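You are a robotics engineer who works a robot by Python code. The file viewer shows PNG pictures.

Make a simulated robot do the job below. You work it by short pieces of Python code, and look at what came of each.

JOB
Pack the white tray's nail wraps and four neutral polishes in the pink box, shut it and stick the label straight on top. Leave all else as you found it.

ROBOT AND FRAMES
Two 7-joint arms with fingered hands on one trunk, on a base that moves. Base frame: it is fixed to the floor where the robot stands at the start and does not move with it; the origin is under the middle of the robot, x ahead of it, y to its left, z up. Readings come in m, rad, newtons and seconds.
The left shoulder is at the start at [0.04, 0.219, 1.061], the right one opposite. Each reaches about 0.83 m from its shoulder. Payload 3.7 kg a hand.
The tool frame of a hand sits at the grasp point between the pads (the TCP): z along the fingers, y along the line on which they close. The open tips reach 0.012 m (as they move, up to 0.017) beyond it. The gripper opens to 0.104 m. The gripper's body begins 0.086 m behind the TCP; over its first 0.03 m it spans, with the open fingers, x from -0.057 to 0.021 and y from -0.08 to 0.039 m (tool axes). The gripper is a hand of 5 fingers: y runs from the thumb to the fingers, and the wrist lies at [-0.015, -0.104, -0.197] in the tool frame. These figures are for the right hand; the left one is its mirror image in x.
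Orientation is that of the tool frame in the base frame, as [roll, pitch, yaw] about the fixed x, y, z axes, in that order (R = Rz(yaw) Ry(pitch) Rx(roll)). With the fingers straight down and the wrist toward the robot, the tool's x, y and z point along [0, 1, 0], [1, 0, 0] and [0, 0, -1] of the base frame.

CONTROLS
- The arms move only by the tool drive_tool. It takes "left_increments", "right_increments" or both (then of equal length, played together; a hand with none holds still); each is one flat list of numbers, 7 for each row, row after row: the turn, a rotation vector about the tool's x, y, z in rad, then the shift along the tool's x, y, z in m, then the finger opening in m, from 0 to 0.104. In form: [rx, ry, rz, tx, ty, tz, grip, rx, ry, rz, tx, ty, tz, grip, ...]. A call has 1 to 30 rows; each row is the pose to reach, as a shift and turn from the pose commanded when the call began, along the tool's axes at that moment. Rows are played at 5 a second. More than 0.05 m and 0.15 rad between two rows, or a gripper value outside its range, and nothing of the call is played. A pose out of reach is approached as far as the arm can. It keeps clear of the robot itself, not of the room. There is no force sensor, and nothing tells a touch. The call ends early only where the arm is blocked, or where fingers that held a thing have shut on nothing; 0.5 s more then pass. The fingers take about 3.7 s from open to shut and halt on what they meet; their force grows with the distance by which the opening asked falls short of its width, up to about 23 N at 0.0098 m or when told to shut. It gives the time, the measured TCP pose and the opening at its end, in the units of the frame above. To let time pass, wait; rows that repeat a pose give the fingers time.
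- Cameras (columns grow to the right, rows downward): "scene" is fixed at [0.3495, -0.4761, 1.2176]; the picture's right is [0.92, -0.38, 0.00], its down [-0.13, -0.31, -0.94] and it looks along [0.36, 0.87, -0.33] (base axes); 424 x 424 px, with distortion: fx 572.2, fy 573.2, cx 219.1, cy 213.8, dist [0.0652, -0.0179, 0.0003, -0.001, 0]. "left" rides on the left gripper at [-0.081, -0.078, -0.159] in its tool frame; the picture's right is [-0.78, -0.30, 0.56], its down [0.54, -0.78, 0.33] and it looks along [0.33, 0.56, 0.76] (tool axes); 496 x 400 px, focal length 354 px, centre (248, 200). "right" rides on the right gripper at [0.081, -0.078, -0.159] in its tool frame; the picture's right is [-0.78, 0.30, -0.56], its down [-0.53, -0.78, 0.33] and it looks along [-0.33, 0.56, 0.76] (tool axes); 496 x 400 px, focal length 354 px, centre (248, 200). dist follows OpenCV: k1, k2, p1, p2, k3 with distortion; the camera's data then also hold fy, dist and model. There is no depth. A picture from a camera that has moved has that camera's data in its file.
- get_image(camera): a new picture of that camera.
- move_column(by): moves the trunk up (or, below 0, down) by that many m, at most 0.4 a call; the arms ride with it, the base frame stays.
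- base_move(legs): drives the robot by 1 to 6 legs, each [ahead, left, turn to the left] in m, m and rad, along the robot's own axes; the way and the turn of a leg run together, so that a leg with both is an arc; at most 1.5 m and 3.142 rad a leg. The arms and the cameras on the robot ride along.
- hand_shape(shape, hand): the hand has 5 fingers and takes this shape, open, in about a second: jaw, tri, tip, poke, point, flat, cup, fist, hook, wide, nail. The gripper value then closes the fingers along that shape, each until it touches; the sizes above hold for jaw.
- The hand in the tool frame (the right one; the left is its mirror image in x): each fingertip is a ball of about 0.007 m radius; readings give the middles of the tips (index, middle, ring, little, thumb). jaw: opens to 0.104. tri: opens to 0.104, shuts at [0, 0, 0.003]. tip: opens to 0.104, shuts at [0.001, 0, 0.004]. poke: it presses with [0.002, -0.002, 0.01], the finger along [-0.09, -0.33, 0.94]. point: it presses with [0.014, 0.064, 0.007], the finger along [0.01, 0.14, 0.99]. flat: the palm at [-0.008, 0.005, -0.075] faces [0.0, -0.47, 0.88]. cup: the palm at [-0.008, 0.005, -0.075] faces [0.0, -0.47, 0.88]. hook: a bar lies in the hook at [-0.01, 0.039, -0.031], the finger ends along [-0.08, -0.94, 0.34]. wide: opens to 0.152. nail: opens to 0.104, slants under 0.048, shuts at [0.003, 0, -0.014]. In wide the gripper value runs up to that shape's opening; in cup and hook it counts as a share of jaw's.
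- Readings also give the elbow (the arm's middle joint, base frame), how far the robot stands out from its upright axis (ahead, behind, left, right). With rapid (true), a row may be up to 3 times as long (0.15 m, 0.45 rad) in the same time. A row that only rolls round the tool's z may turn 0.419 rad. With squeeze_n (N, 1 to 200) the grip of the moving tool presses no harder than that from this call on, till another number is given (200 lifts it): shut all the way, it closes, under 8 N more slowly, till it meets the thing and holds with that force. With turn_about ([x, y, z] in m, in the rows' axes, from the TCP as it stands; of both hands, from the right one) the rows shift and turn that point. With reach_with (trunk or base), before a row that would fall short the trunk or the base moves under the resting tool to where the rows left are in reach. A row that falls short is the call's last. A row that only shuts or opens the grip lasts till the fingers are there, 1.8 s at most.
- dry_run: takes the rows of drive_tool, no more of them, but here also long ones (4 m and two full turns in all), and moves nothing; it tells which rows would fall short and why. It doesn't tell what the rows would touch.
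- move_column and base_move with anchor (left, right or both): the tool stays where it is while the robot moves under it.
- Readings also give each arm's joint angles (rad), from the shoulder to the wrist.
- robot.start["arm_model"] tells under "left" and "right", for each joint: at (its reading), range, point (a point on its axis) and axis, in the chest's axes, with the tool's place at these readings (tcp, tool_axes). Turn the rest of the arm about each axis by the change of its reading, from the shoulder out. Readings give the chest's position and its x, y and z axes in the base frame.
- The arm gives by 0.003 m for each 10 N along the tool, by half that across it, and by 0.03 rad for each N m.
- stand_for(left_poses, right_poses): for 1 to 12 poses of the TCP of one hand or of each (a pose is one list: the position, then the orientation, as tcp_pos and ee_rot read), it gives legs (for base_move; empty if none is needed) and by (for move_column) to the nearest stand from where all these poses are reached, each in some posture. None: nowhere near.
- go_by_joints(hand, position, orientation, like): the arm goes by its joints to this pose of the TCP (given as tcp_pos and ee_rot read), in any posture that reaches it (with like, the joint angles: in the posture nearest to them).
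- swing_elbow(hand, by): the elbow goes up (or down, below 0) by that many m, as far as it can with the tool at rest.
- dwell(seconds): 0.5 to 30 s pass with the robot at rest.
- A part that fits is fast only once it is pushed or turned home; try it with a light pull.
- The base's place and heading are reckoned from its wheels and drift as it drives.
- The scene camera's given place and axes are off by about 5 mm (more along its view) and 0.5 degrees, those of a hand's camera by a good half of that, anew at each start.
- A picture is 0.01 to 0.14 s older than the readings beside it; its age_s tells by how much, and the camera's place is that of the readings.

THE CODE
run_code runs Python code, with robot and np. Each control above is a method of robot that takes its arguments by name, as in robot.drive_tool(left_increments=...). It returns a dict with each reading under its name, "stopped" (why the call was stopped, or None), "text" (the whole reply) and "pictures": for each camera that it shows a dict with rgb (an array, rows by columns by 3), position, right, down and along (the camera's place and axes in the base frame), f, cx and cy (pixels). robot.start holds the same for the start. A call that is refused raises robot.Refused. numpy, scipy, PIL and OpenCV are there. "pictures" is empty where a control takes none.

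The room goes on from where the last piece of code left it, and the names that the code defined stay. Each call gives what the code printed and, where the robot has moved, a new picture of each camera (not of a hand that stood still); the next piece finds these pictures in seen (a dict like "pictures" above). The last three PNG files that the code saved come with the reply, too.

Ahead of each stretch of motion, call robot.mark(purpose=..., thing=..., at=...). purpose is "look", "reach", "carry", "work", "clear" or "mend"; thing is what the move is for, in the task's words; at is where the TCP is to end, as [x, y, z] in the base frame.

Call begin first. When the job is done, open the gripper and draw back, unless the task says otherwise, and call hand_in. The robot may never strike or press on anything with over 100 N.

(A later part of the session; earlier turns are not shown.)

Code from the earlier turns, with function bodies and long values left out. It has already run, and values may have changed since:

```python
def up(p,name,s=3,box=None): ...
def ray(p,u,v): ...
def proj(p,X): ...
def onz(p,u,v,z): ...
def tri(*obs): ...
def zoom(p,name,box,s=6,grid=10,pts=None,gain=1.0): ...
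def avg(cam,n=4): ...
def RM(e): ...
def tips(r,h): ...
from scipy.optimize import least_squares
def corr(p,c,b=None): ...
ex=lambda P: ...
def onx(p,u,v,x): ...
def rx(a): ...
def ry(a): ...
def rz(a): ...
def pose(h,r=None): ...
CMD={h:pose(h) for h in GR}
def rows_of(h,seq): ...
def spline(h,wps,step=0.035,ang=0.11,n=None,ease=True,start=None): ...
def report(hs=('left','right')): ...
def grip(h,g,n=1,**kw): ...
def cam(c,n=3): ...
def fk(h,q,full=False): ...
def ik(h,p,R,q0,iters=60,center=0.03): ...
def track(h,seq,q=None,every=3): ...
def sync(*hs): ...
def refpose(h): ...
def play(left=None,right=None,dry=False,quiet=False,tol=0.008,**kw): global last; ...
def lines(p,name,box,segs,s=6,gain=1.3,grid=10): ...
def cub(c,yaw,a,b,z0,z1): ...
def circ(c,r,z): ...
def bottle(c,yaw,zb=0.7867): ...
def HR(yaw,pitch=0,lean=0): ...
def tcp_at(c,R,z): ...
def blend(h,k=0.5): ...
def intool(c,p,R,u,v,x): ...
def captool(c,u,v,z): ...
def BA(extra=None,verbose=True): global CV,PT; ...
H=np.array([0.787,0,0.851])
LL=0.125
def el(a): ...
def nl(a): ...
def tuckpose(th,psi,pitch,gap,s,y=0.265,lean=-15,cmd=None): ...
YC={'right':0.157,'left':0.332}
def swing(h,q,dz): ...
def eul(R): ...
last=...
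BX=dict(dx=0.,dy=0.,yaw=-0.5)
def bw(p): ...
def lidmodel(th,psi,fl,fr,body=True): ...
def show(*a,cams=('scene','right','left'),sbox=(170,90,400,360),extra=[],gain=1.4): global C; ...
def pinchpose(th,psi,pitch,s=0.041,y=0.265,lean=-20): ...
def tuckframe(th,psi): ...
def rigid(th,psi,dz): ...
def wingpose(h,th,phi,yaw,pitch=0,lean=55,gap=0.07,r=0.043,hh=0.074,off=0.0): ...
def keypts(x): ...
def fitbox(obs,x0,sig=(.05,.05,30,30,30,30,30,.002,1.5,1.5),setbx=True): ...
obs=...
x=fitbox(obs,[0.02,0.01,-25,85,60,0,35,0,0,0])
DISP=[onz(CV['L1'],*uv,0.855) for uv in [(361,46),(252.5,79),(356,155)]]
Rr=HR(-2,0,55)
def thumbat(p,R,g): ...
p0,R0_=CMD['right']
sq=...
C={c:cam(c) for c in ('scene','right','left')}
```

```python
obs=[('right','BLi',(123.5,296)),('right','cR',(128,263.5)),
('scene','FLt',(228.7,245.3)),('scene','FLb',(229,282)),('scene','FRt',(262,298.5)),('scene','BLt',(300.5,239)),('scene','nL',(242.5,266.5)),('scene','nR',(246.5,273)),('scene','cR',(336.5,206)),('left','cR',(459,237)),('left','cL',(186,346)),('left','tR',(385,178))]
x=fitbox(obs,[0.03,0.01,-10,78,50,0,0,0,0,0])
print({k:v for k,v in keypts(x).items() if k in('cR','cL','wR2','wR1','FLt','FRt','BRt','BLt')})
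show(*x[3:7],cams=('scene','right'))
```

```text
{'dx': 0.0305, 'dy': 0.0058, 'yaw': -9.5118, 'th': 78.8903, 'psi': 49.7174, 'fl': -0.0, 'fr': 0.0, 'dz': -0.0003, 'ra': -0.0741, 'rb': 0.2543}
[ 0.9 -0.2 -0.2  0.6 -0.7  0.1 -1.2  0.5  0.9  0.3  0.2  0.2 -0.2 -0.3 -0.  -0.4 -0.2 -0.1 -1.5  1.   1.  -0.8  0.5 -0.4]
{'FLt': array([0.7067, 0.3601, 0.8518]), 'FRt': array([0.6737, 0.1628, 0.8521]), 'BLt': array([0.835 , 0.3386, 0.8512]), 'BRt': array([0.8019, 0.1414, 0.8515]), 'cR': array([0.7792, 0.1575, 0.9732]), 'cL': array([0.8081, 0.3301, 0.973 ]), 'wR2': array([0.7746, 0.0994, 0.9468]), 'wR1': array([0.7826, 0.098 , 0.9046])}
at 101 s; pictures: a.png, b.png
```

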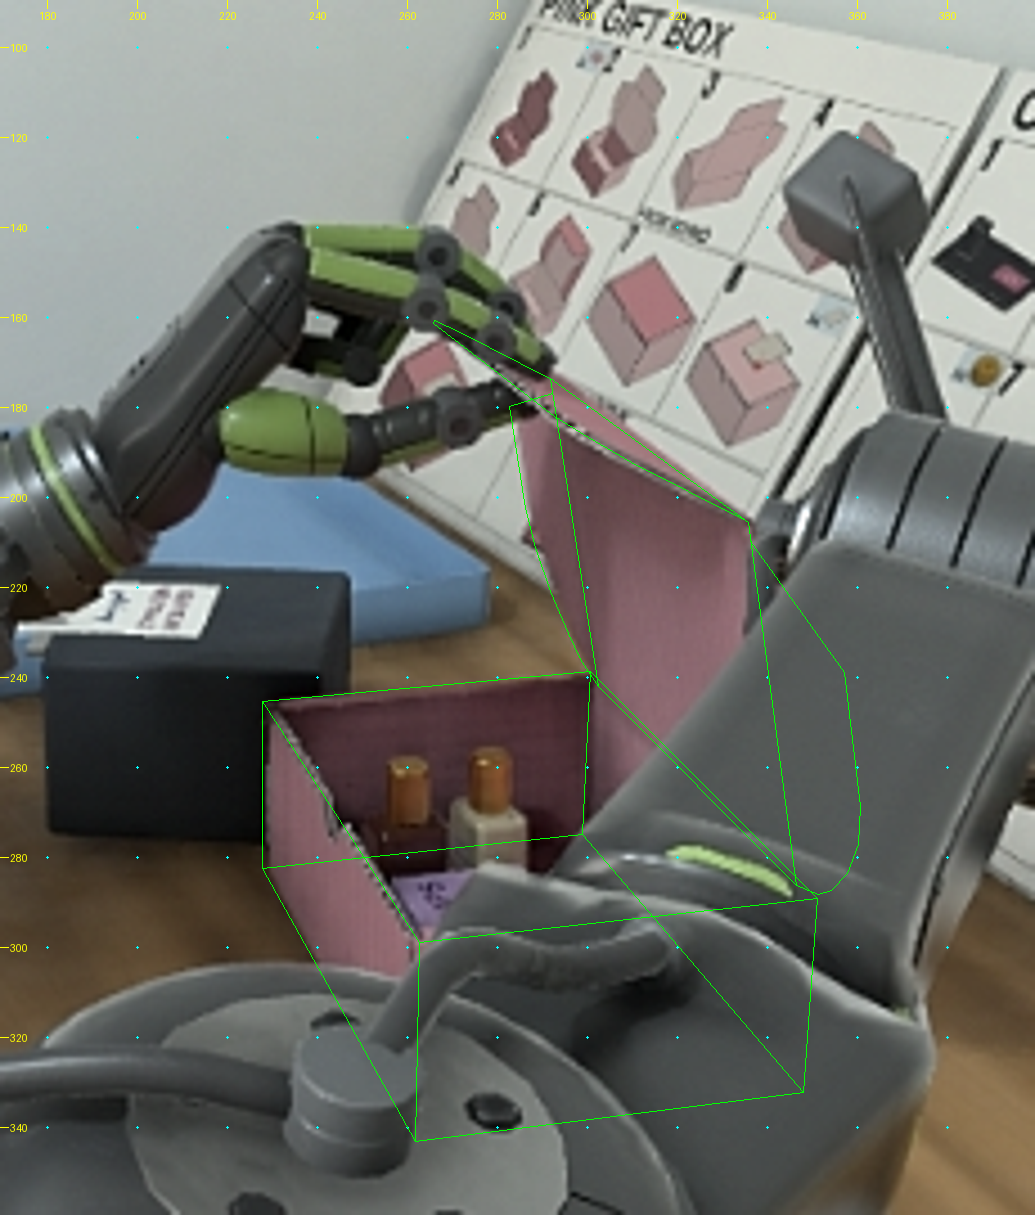

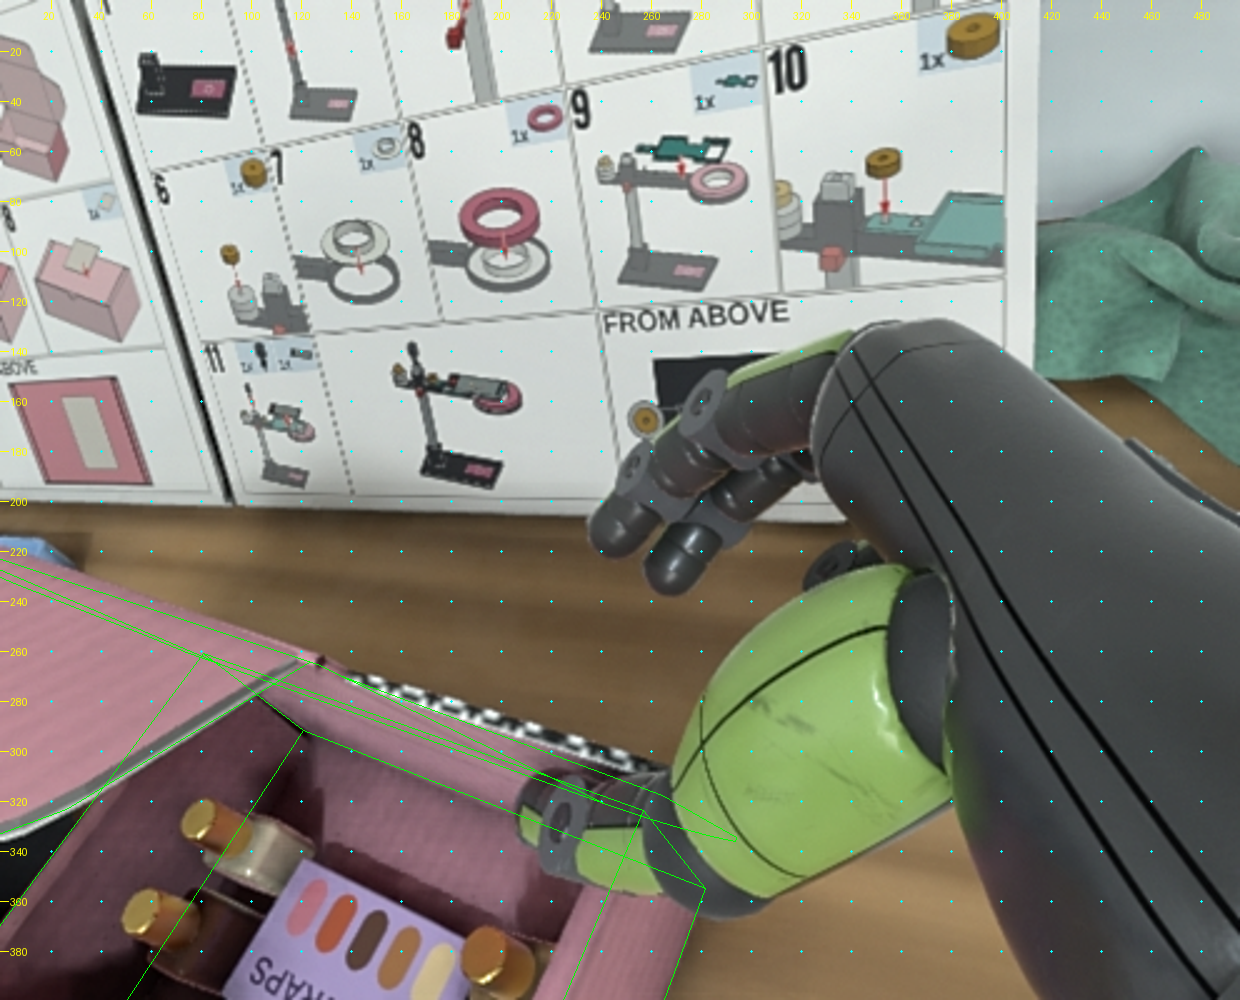

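```python
pm=(pose('left')[0]+CMD['left'][0])/2; c0,F0=tuckframe(78.9,49.7); Rc=CMD['left'][1]; CMD['left']=(pm,Rc)
sqL=[rigid(78.9+8*t,49.7+8*t,-0.0025*min(1,3*t)) for t in np.linspace(0,1,8)[1:]]
def idxpose(h,th,phi,yaw,r,hh=0.072,off=0.0085,pitch=0,lean=55,gap=0.045):
    sg=-1 if h=='right' else 1; f=np.radians(phi); ey=np.array([0,sg,0.])
    e=np.cos(f)*ey-np.sin(f)*nl(th); n=np.cos(f)*nl(th)+np.sin(f)*ey
    F=H+[0,YC[h],0]+hh*el(th)+r*e+off*n; R=HR(-sg*yaw,pitch,-sg*lean)
    return (bw(F-R@[-sg*0.009,gap/2+0.007,0.004]),rz(BX['yaw'])@R,gap)
w0=idxpose('right',86.9,0,3,0.066,off=0.010)
sqR=spline('right',[w0],n=7)
robot.mark(purpose="reach",thing="pink box's right side flap",at=list(map(float,w0[0])))
play(left=sqL,right=sqR,tol=0.008)
print(last['left_fingertips'],last['right_fingertips'])
show(86.9,57.7,0,0,cams=('scene','right'))
zoom(C['right'],'c.png',(120,150,320,320),7,gain=1.6,pts=tips(last,'right'))
```

```text
>> left joints allow a turn about the tool's z of: [2.443, -2.967]
>> right joints allow a turn about the tool's z of: [2.269, -0.175]
left tcp [0.7738 0.2624 0.9931] err mm [-0.7 -1.8  1.3] rot err [ 0.2 -0.  -0.1] gap 0.002 q [0.918, 0.689, -1.189, 1.803, -1.197, -0.803, 2.152] elbow [0.4071, 0.5861, 0.9108]
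right tcp [0.7668 0.0822 0.9182] err mm [-0.1 -0.1 -0.2] rot err [ 0.2 -0.   0.1] gap 0.0451 q [1.342, 0.846, -1.375, 1.642, -1.834, 0.51, -1.841] elbow [0.4208, -0.2662, 1.0115]
[[-0.008, 0.0059, 0.0043], [0.0131, 0.0061, 0.0026], [0.0253, -0.005, -0.067], [0.0364, -0.0053, -0.0702], [0.0007, -0.007, 0.0018]] [[0.0092, 0.0304, 0.0035], [-0.0087, 0.0293, 0.004], [-0.0255, -0.007, -0.0556], [-0.0362, -0.0073, -0.0619], [0.0004, -0.0298, 0.0028]]
at 104 s; pictures: scene, right, left, a.png, b.png, c.png
```

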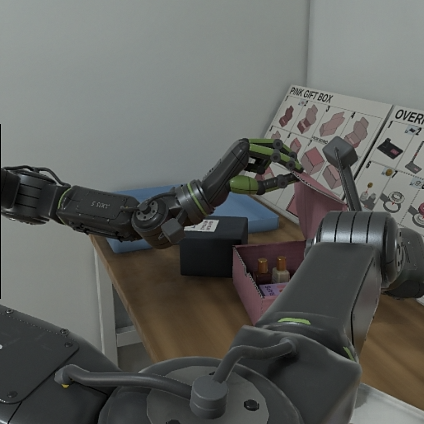

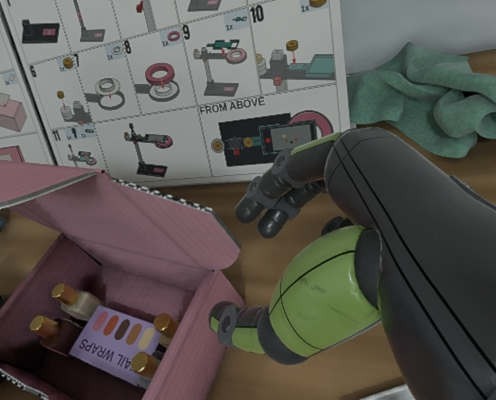

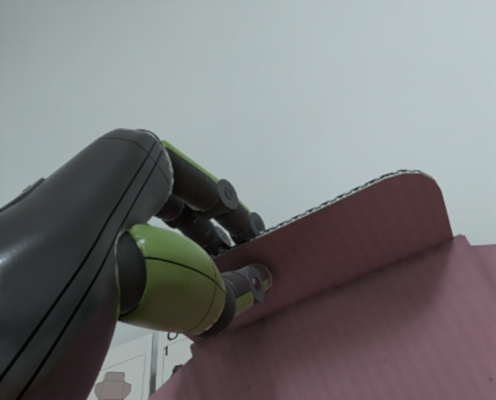

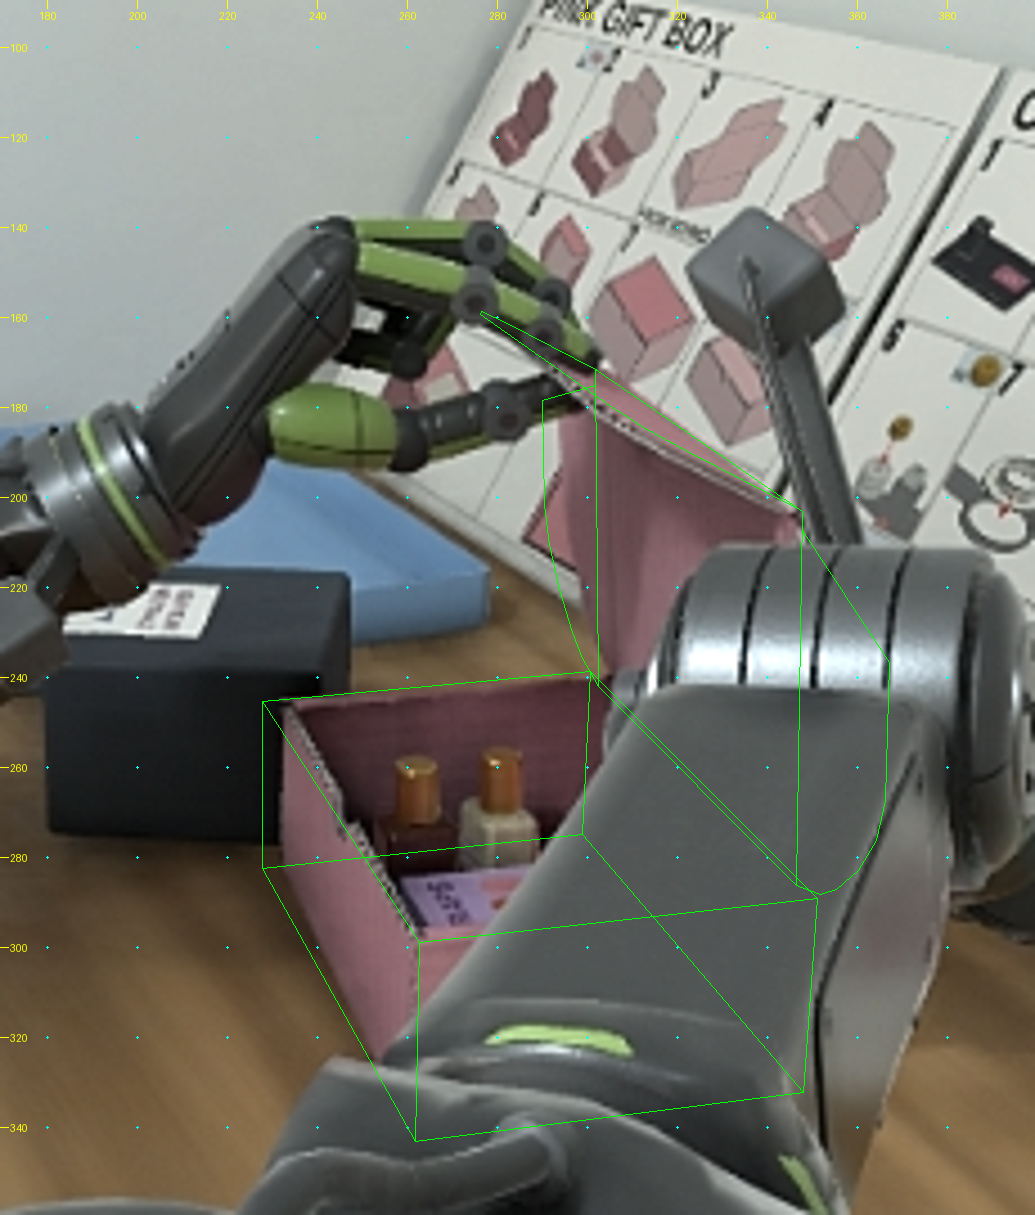

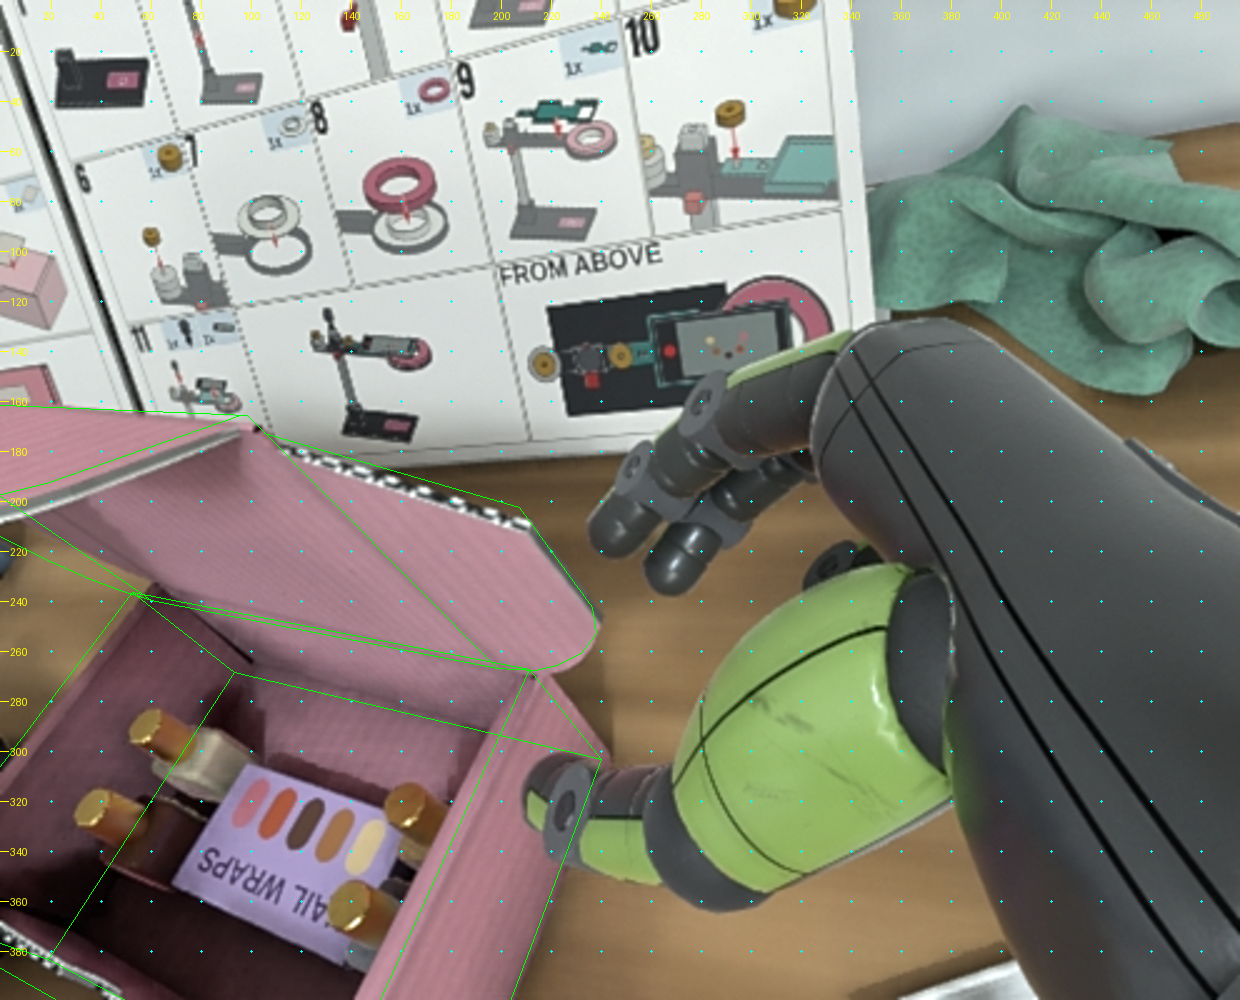

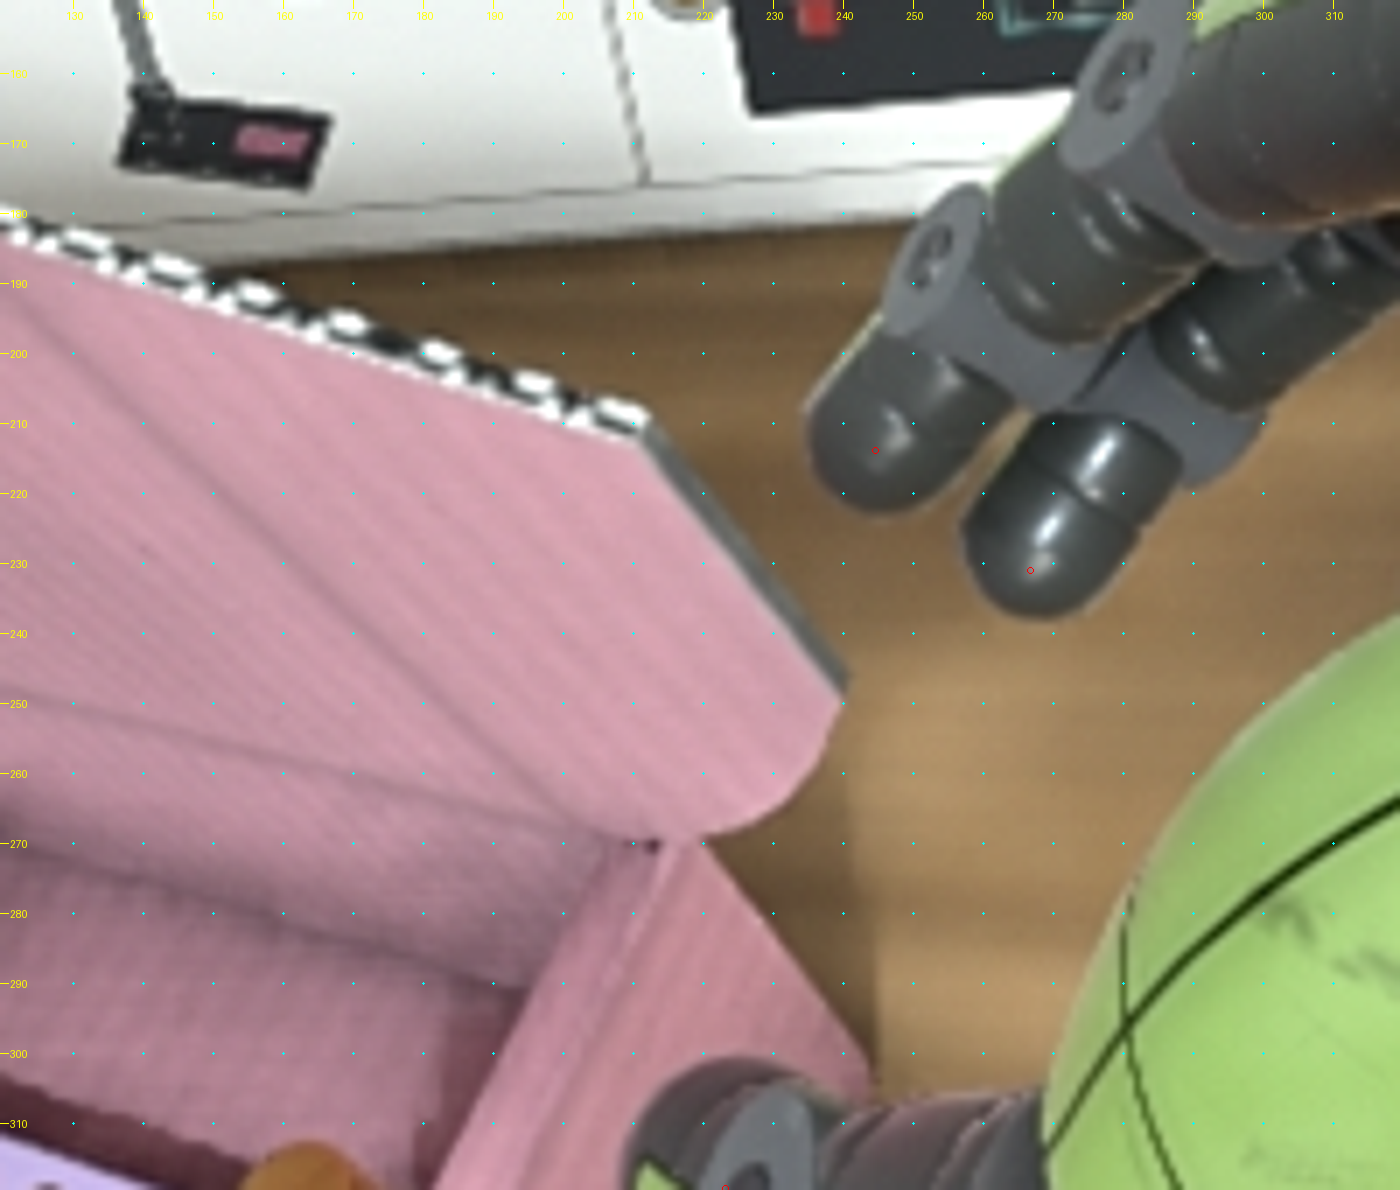

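```python
obs=[('right','BLi',(101,266)),('right','cR',(102,170)),('right','wR2',(211.7,210.5)),('right','wR1',(240.3,248)),('right','BRt',(219,270)),('right','BRb',(244.5,304)),
('scene','FLt',(232,245.3)),('scene','FLb',(232,282)),('scene','FRt',(262,297.5)),('scene','cR',(346,204))]
x=fitbox(obs,[0.033,0.005,-11,85,57,0,0,0,0,0]); th=x[3]
print(tips(last,'right')[0],keypts(x)['wR2'],keypts(x)['wR1'])
sq=[idxpose('right',th,0,3,0.061,off=0.0085)]+[idxpose('right',th,35*t,3,0.0605-0.006*t,off=0.0075+0.001*t) for t in np.linspace(0,1,6)[1:]]
print([s[0] for s in sq])
robot.mark(purpose="work",thing="pink box's right side flap",at=list(map(float,idxpose('right',th,110,3,0.046)[0])))
play(right=sq,tol=0.008); report(['left'])
print(last['left_fingertips'],last['right_fingertips'])
show(th,57,0,35,cams=('scene','right'))
```

```text
{'dx': 0.0333, 'dy': 0.0025, 'yaw': -11.6483, 'th': 85.4342, 'psi': 57.0, 'fl': 0.0, 'fr': 0.0954, 'dz': 0.0006, 'ra': 0.116, 'rb': 0.0092}
[ 1.1  0.3 -0.7  0.2 -0.1 -0.2  1.3  0.7 -2.5 -1.4  0.3  0.9 -0.  -0.6 -0.1 -0.3  0.5  1.3  1.3  0.4]
[0.7979 0.0869 0.9238] [0.7817 0.0929 0.9489] [0.7851 0.0923 0.9061]
[array([0.7611, 0.0842, 0.9184]), array([0.7535, 0.087 , 0.9177]), array([0.7472, 0.0899, 0.9172]), array([0.7413, 0.0934, 0.9167]), array([0.7361, 0.0975, 0.9162]), array([0.7314, 0.1021, 0.9158])]
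>> right joints allow a turn about the tool's z of: [2.967, -0.349]
right tcp [0.7325 0.1022 0.9162] err mm [1.1 0.1 0.4] rot err [ 0.1 -0.  -0.2] gap 0.0454 q [1.281, 0.874, -1.33, 1.831, -2.162, 0.59, -1.496] elbow [0.4117, -0.2708, 1.0018]
left tcp [0.7749 0.2653 0.9938] err mm [0.4 1.1 2. ] rot err [ 0.2 -0.1 -0.2] gap 0.0009 q [0.916, 0.691, -1.189, 1.803, -1.199, -0.803, 2.155] elbow [0.4084, 0.586, 0.9083]
[[-0.0091, 0.0051, 0.0037], [0.0071, 0.0061, 0.0036], [0.0253, -0.005, -0.067], [0.0364, -0.0053, -0.0702], [-0.0003, -0.0067, 0.002]] [[0.0078, 0.0293, 0.004], [-0.0087, 0.0293, 0.004], [-0.0255, -0.007, -0.0556], [-0.0362, -0.0073, -0.0619], [0.0004, -0.0298, 0.0028]]
at 105 s; pictures: scene, right, a.png, b.png
```

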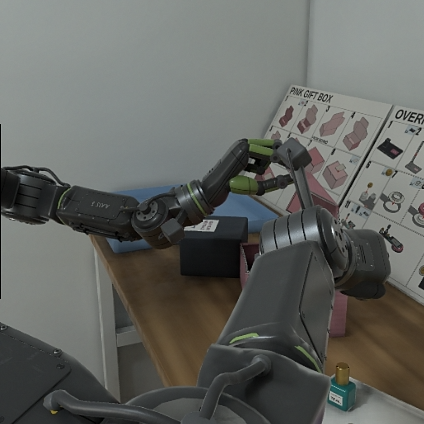

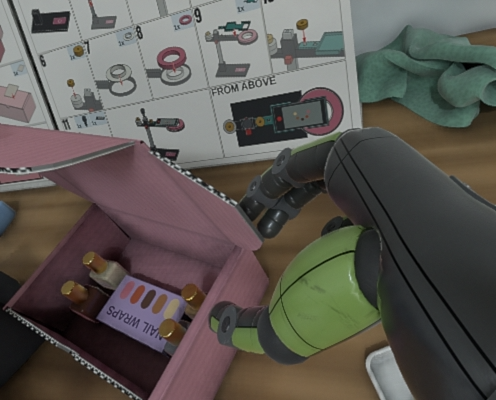

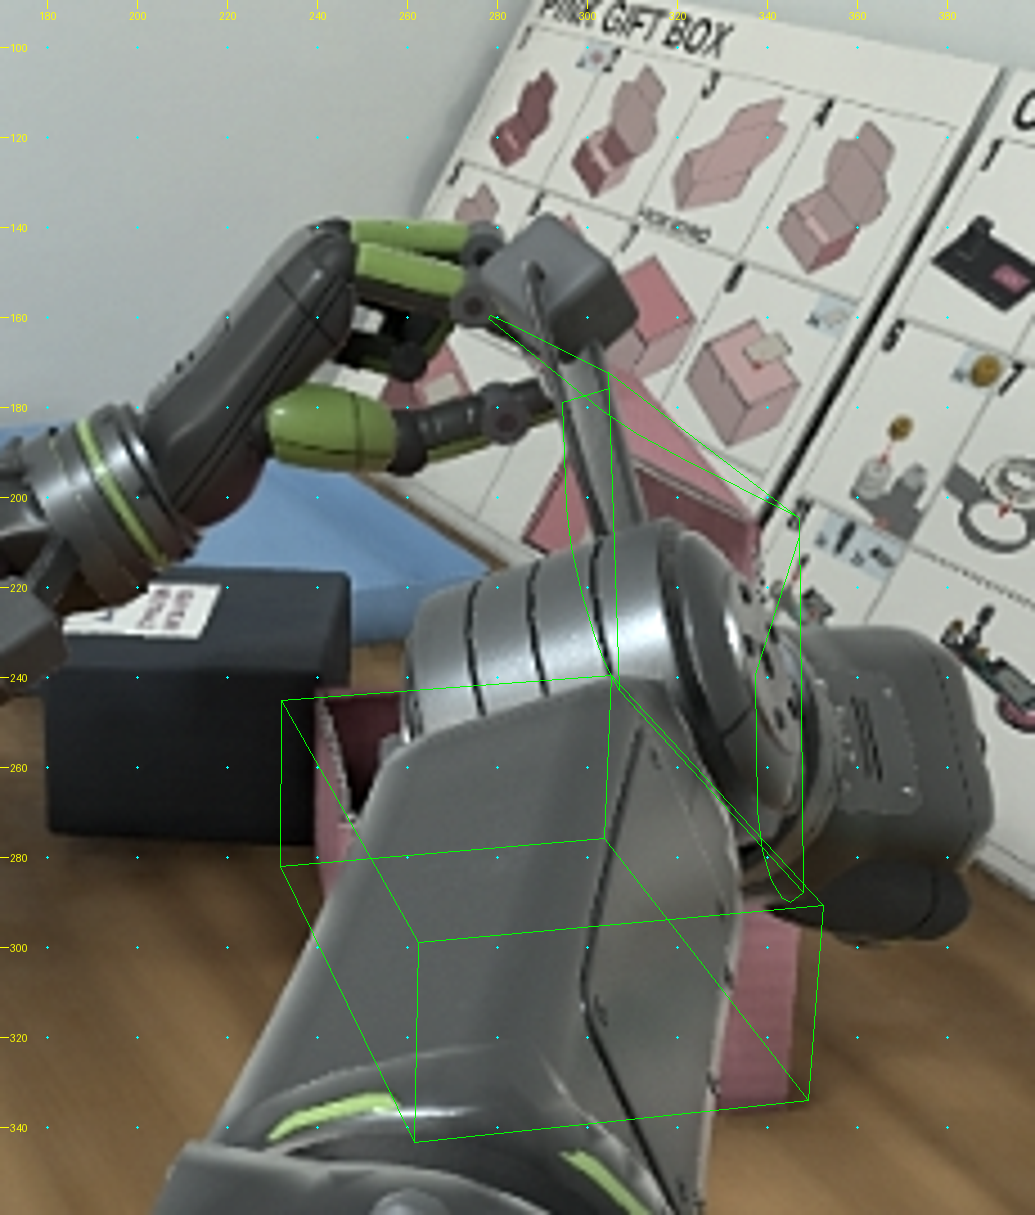

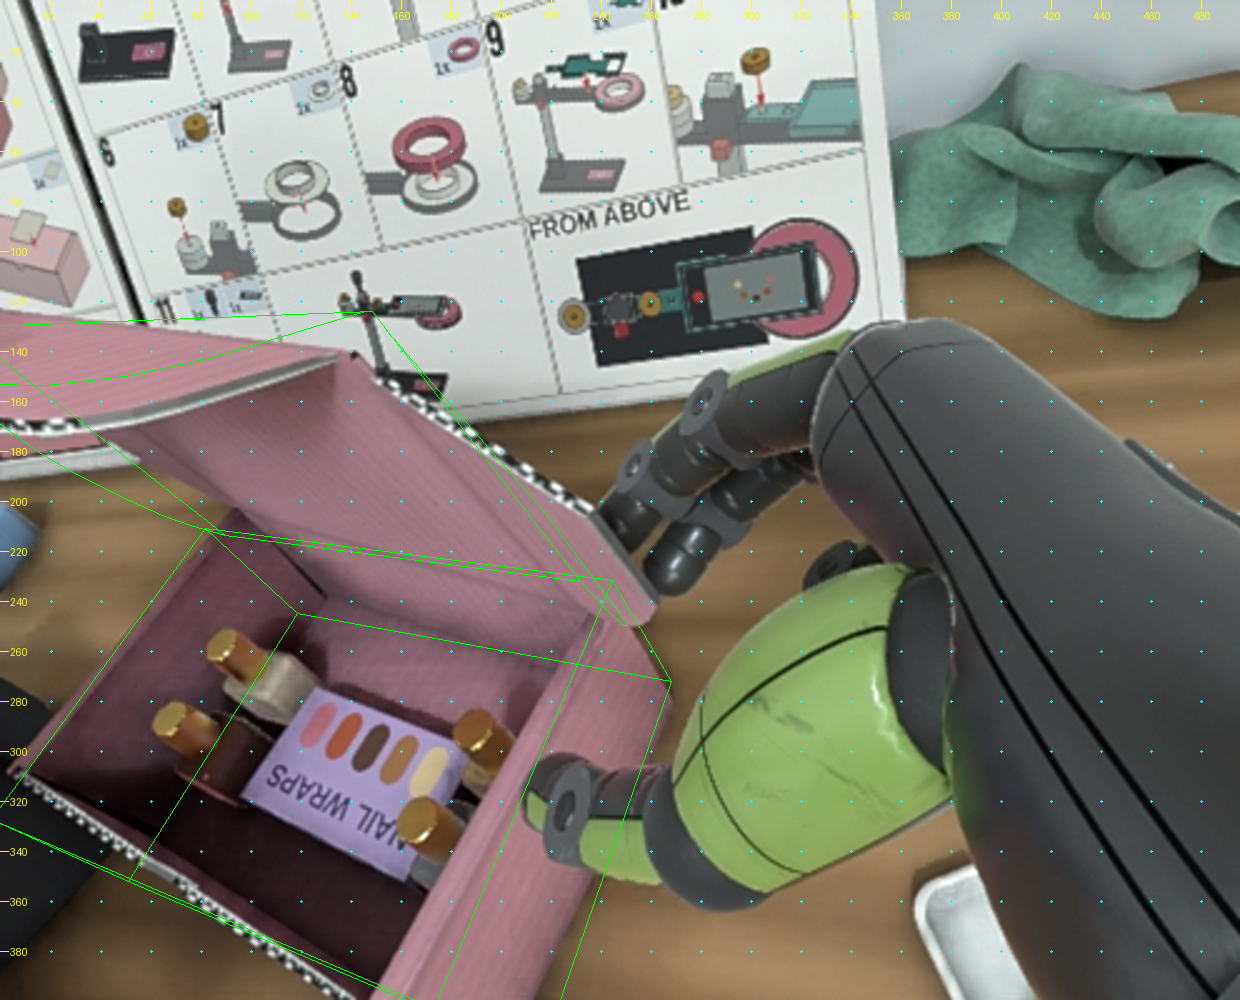

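```python
zoom(C['right'],'a.png',(0,110,300,400),4.6,gain=1.6)
obs=[('right','BLi',(131,238.5)),('right','cR',(141,141)),('right','wR2',(237,205.5)),('right','wR1',(262.5,241.5)),('right','FLt',(2.5,308)),('right','BRb',(269,279)),('right','BLt',(93,203)),('right','nL',(54,342)),('right','nR',(70,353)),
('scene','FLt',(239.5,244)),('scene','cR',(338,207)),('scene','BRb',(345,334.5)),('scene','BRt',(347,291))]
x=fitbox(obs,[0.033,0.005,-19,85,57,0,10,0,0,0]); th=x[3]; fr=x[6]; X1=x.copy()
def wingframe(h,th,phi):
    sg=-1 if h=='right' else 1
    return bw(H+[0,YC[h],0]+0.074*el(th)), rz(BX['yaw'])@ry(-(90-th))@rz(sg*phi)
def wingpinch(h,th,phi,lead=0,lean=40,r=0.041,g=0.0):
    sg=-1 if h=='right' else 1; c,F=wingframe(h,th,phi); R=F@HR(sg*lead,0,-sg*lean)
    return (c+F@[0,sg*r,0]-R@[0,0,0.0035],R,g)
def pivot(b0,yaw,pv):
    c=np.array([0.723+b0['dx'],0.245+b0['dy'],0]); c=rz(yaw-b0['yaw'])@(c-pv)+pv; return dict(dx=c[0]-0.723,dy=c[1]-0.245,yaw=yaw)
B0=dict(BX); pv=tips(last,'left')[4]*[1,1,0]
for lean in (45,30,15):
    BX.update(B0); sq=spline('right',[wingpinch('right',th,fr,lean=lean,g=0.02)])
    for t in np.linspace(0,1,9)[1:]:
        BX.update(pivot(B0,B0['yaw']+t*(-6-B0['yaw']),pv)); sq.append(wingpinch('right',th,fr+t*(72-fr),lean=lean))
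    print(lean); track('right',sq,every=3); play(right=sq,dry=True)
BX.update(B0)
```

```text
{'dx': 0.0369, 'dy': 0.0049, 'yaw': -18.377, 'th': 82.228, 'psi': 57.0, 'fl': 0.0, 'fr': 13.4655, 'dz': 0.0005, 'ra': 0.1751, 'rb': 0.3281}
[-0.7 -0.5 -0.2  0.4 -2.3 -0.9  0.7 -0.5 -1.6  0.  -0.1  2.3 -0.2 -2.4  1.2  0.3  3.   1.1  0.2 -2.3  0.3 -0.6 -0.7  1.8  0.7  1.8]
45
0 [ 1.27  0.86 -1.31  1.85 -2.25  0.65 -1.42] 0.0 elbow [ 0.41 -0.27  1.  ] wrist [ 0.6  -0.04  1.02]
3 [ 1.26  0.72 -1.27  1.91 -2.63  1.04 -1.1 ] 0.0 elbow [ 0.44 -0.24  0.99] wrist [0.58 0.02 1.03]
6 [ 1.4   0.61 -1.45  1.91 -2.75  1.29 -0.83] 0.0 elbow [ 0.47 -0.21  1.01] wrist [0.57 0.06 1.03]
9 [ 1.65  0.41 -1.77  1.84 -2.65  1.54 -0.36] 0.0 elbow [ 0.5  -0.15  1.08] wrist [0.56 0.13 1.03]
12 [ 1.81  0.15 -1.98  1.65 -2.36  1.66 -0.01] 0.0 elbow [ 0.51 -0.07  1.13] wrist [0.57 0.2  1.02]
13 [ 1.84  0.06 -2.02  1.56 -2.26  1.69  0.07] 0.0 elbow [ 0.51 -0.05  1.14] wrist [0.58 0.22 1.03]
14 rows: every row is in reach
right fingertips at the last pose, as now bent (base frame): [[0.78, 0.117, 0.926], [0.769, 0.115, 0.913], [0.706, 0.14, 0.934], [0.694, 0.138, 0.93], [0.762, 0.174, 0.918]]
30
0 [ 1.28  0.85 -1.32  1.84 -2.23  0.66 -1.44] 0.0 elbow [ 0.42 -0.27  1.  ] wrist [ 0.6  -0.04  1.02]
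3 [ 1.39  0.7  -1.36  1.87 -2.45  1.1  -1.22] 0.0 elbow [ 0.45 -0.23  1.02] wrist [0.59 0.02 1.06]
6 [ 1.59  0.55 -1.56  1.8  -2.46  1.33 -1.07] 0.0 elbow [ 0.48 -0.19  1.06] wrist [0.59 0.08 1.07]
9 [ 1.72  0.38 -1.74  1.74 -2.39  1.51 -0.67] 0.0 elbow [ 0.5  -0.14  1.1 ] wrist [0.59 0.13 1.07]
12 [ 1.83  0.18 -1.89  1.57 -2.19  1.63 -0.36] 0.0 elbow [ 0.51 -0.08  1.14] wrist [0.6  0.19 1.06]
14 [ 1.86  0.03 -1.96  1.39 -2.04  1.68 -0.23] 0.0 elbow [ 0.51 -0.04  1.14] wrist [0.61 0.23 1.06]
15 rows: every row is in reach
right fingertips at the last pose, as now bent (base frame): [[0.781, 0.117, 0.924], [0.768, 0.115, 0.914], [0.712, 0.142, 0.95], [0.7, 0.14, 0.949], [0.762, 0.174, 0.918]]
15
0 [ 1.29  0.85 -1.32  1.84 -2.2   0.66 -1.47] 0.0 elbow [ 0.42 -0.27  1.  ] wrist [ 0.6  -0.04  1.02]
3 [ 1.43  0.72 -1.38  1.84 -2.33  1.05 -1.33] 0.0 elbow [ 0.45 -0.24  1.03] wrist [0.6  0.01 1.06]
6 [ 1.65  0.49 -1.58  1.71 -2.3   1.39 -1.23] 0.0 elbow [ 0.49 -0.17  1.08] wrist [0.61 0.09 1.09]
9 [ 1.78  0.35 -1.74  1.61 -2.21  1.49 -1.08] 0.0 elbow [ 0.5  -0.13  1.12] wrist [0.61 0.14 1.09]
12 [ 1.85  0.19 -1.85  1.47 -2.06  1.6  -0.79] 0.0 elbow [ 0.51 -0.08  1.14] wrist [0.62 0.18 1.09]
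15 [ 1.88  0.01 -1.93  1.24 -1.88  1.68 -0.59] 0.0 elbow [ 0.51 -0.03  1.15] wrist [0.65 0.22 1.09]
16 [ 1.87 -0.05 -1.95  1.14 -1.83  1.71 -0.55] 0.0 elbow [ 0.5  -0.01  1.15] wrist [0.66 0.24 1.09]
17 rows: every row is in reach
right fingertips at the last pose, as now bent (base frame): [[0.782, 0.117, 0.923], [0.766, 0.115, 0.916], [0.722, 0.144, 0.963], [0.709, 0.143, 0.965], [0.762, 0.174, 0.918]]
at 105 s; pictures: scene, a.png
```

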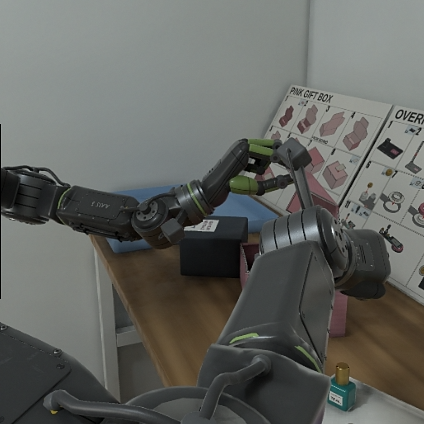

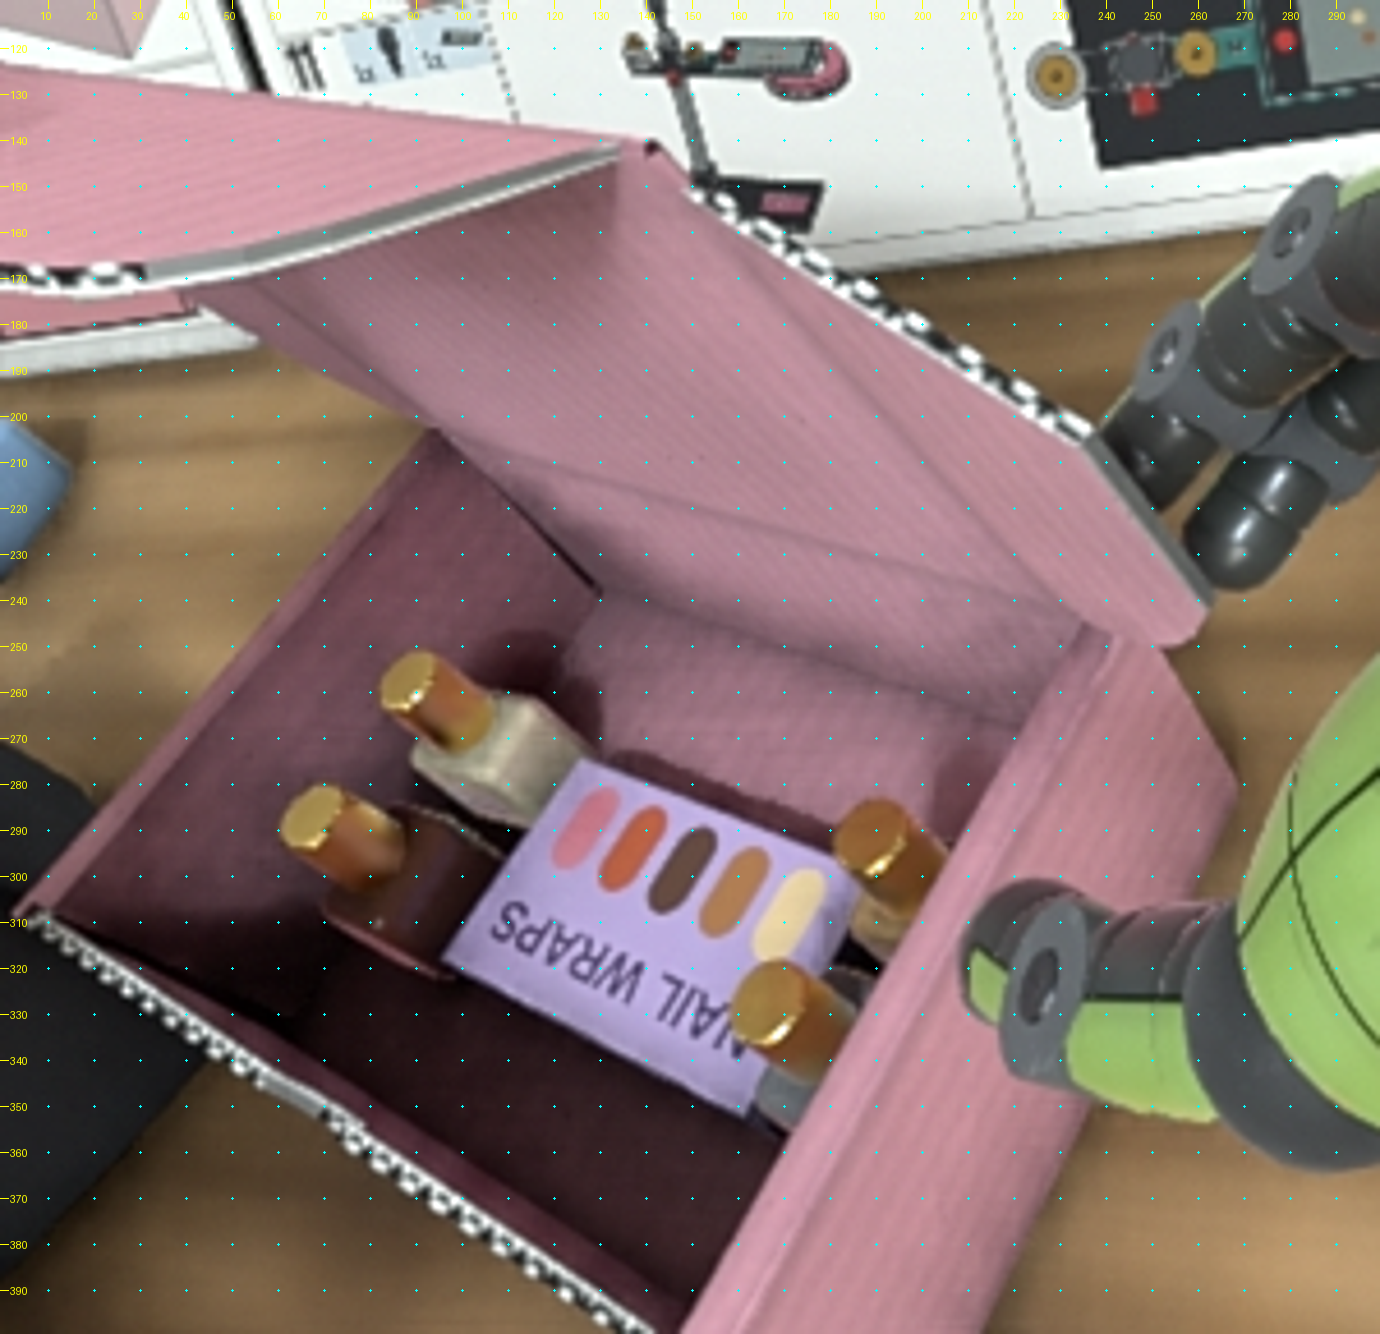

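```python
w=wingpinch('right',th,6,lead=4,lean=42,r=0.042)
def fingers_fixed(w,g,off=0.0): return (w[0]+w[1]@[0,-g/2+0.0015+off,0],w[1],g)
sq=spline('right',[fingers_fixed(w,0.022,0.002)],n=5)+[fingers_fixed(w,g) for g in (0.016,0.010,0.004)]+[w]*2
robot.mark(purpose="mend",thing="pink box's right side flap",at=list(map(float,w[0])))
play(right=sq,squeeze_n=16,tol=0.006); report(['left'])
print(last['left_fingertips'],last['right_fingertips'])
show(th,57,0,6,cams=('scene','right'))
```

```text
>> right joints allow a turn about the tool's z of: [5.411, -2.967]
right tcp [0.765  0.1101 0.9264] err mm [0.3 0.9 0.2] rot err [ 0.1 -0.1 -0.1] gap 0.0114 q [1.328, 0.66, -1.311, 1.869, -2.635, 1.164, -1.127] elbow [0.457, -0.2201, 1.0005]
left tcp [0.7734 0.2642 0.9923] err mm [-1.1  0.   0.5] rot err [ 0.2 -0.1  0. ] gap 0.0015 q [0.916, 0.689, -1.189, 1.801, -1.201, -0.801, 2.155] elbow [0.4071, 0.5842, 0.908]
[[-0.0081, 0.0048, 0.0041], [0.0106, 0.006, 0.0017], [0.0253, -0.005, -0.067], [0.0364, -0.0053, -0.0702], [0.0002, -0.0077, 0.0017]] [[0.0078, 0.0105, 0.0016], [-0.0085, 0.0123, 0.0031], [-0.0253, -0.0036, -0.0643], [-0.037, -0.0052, -0.0696], [0.0014, -0.0028, -0.0003]]
at 108 s; pictures: scene, right, a.png, b.png
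```

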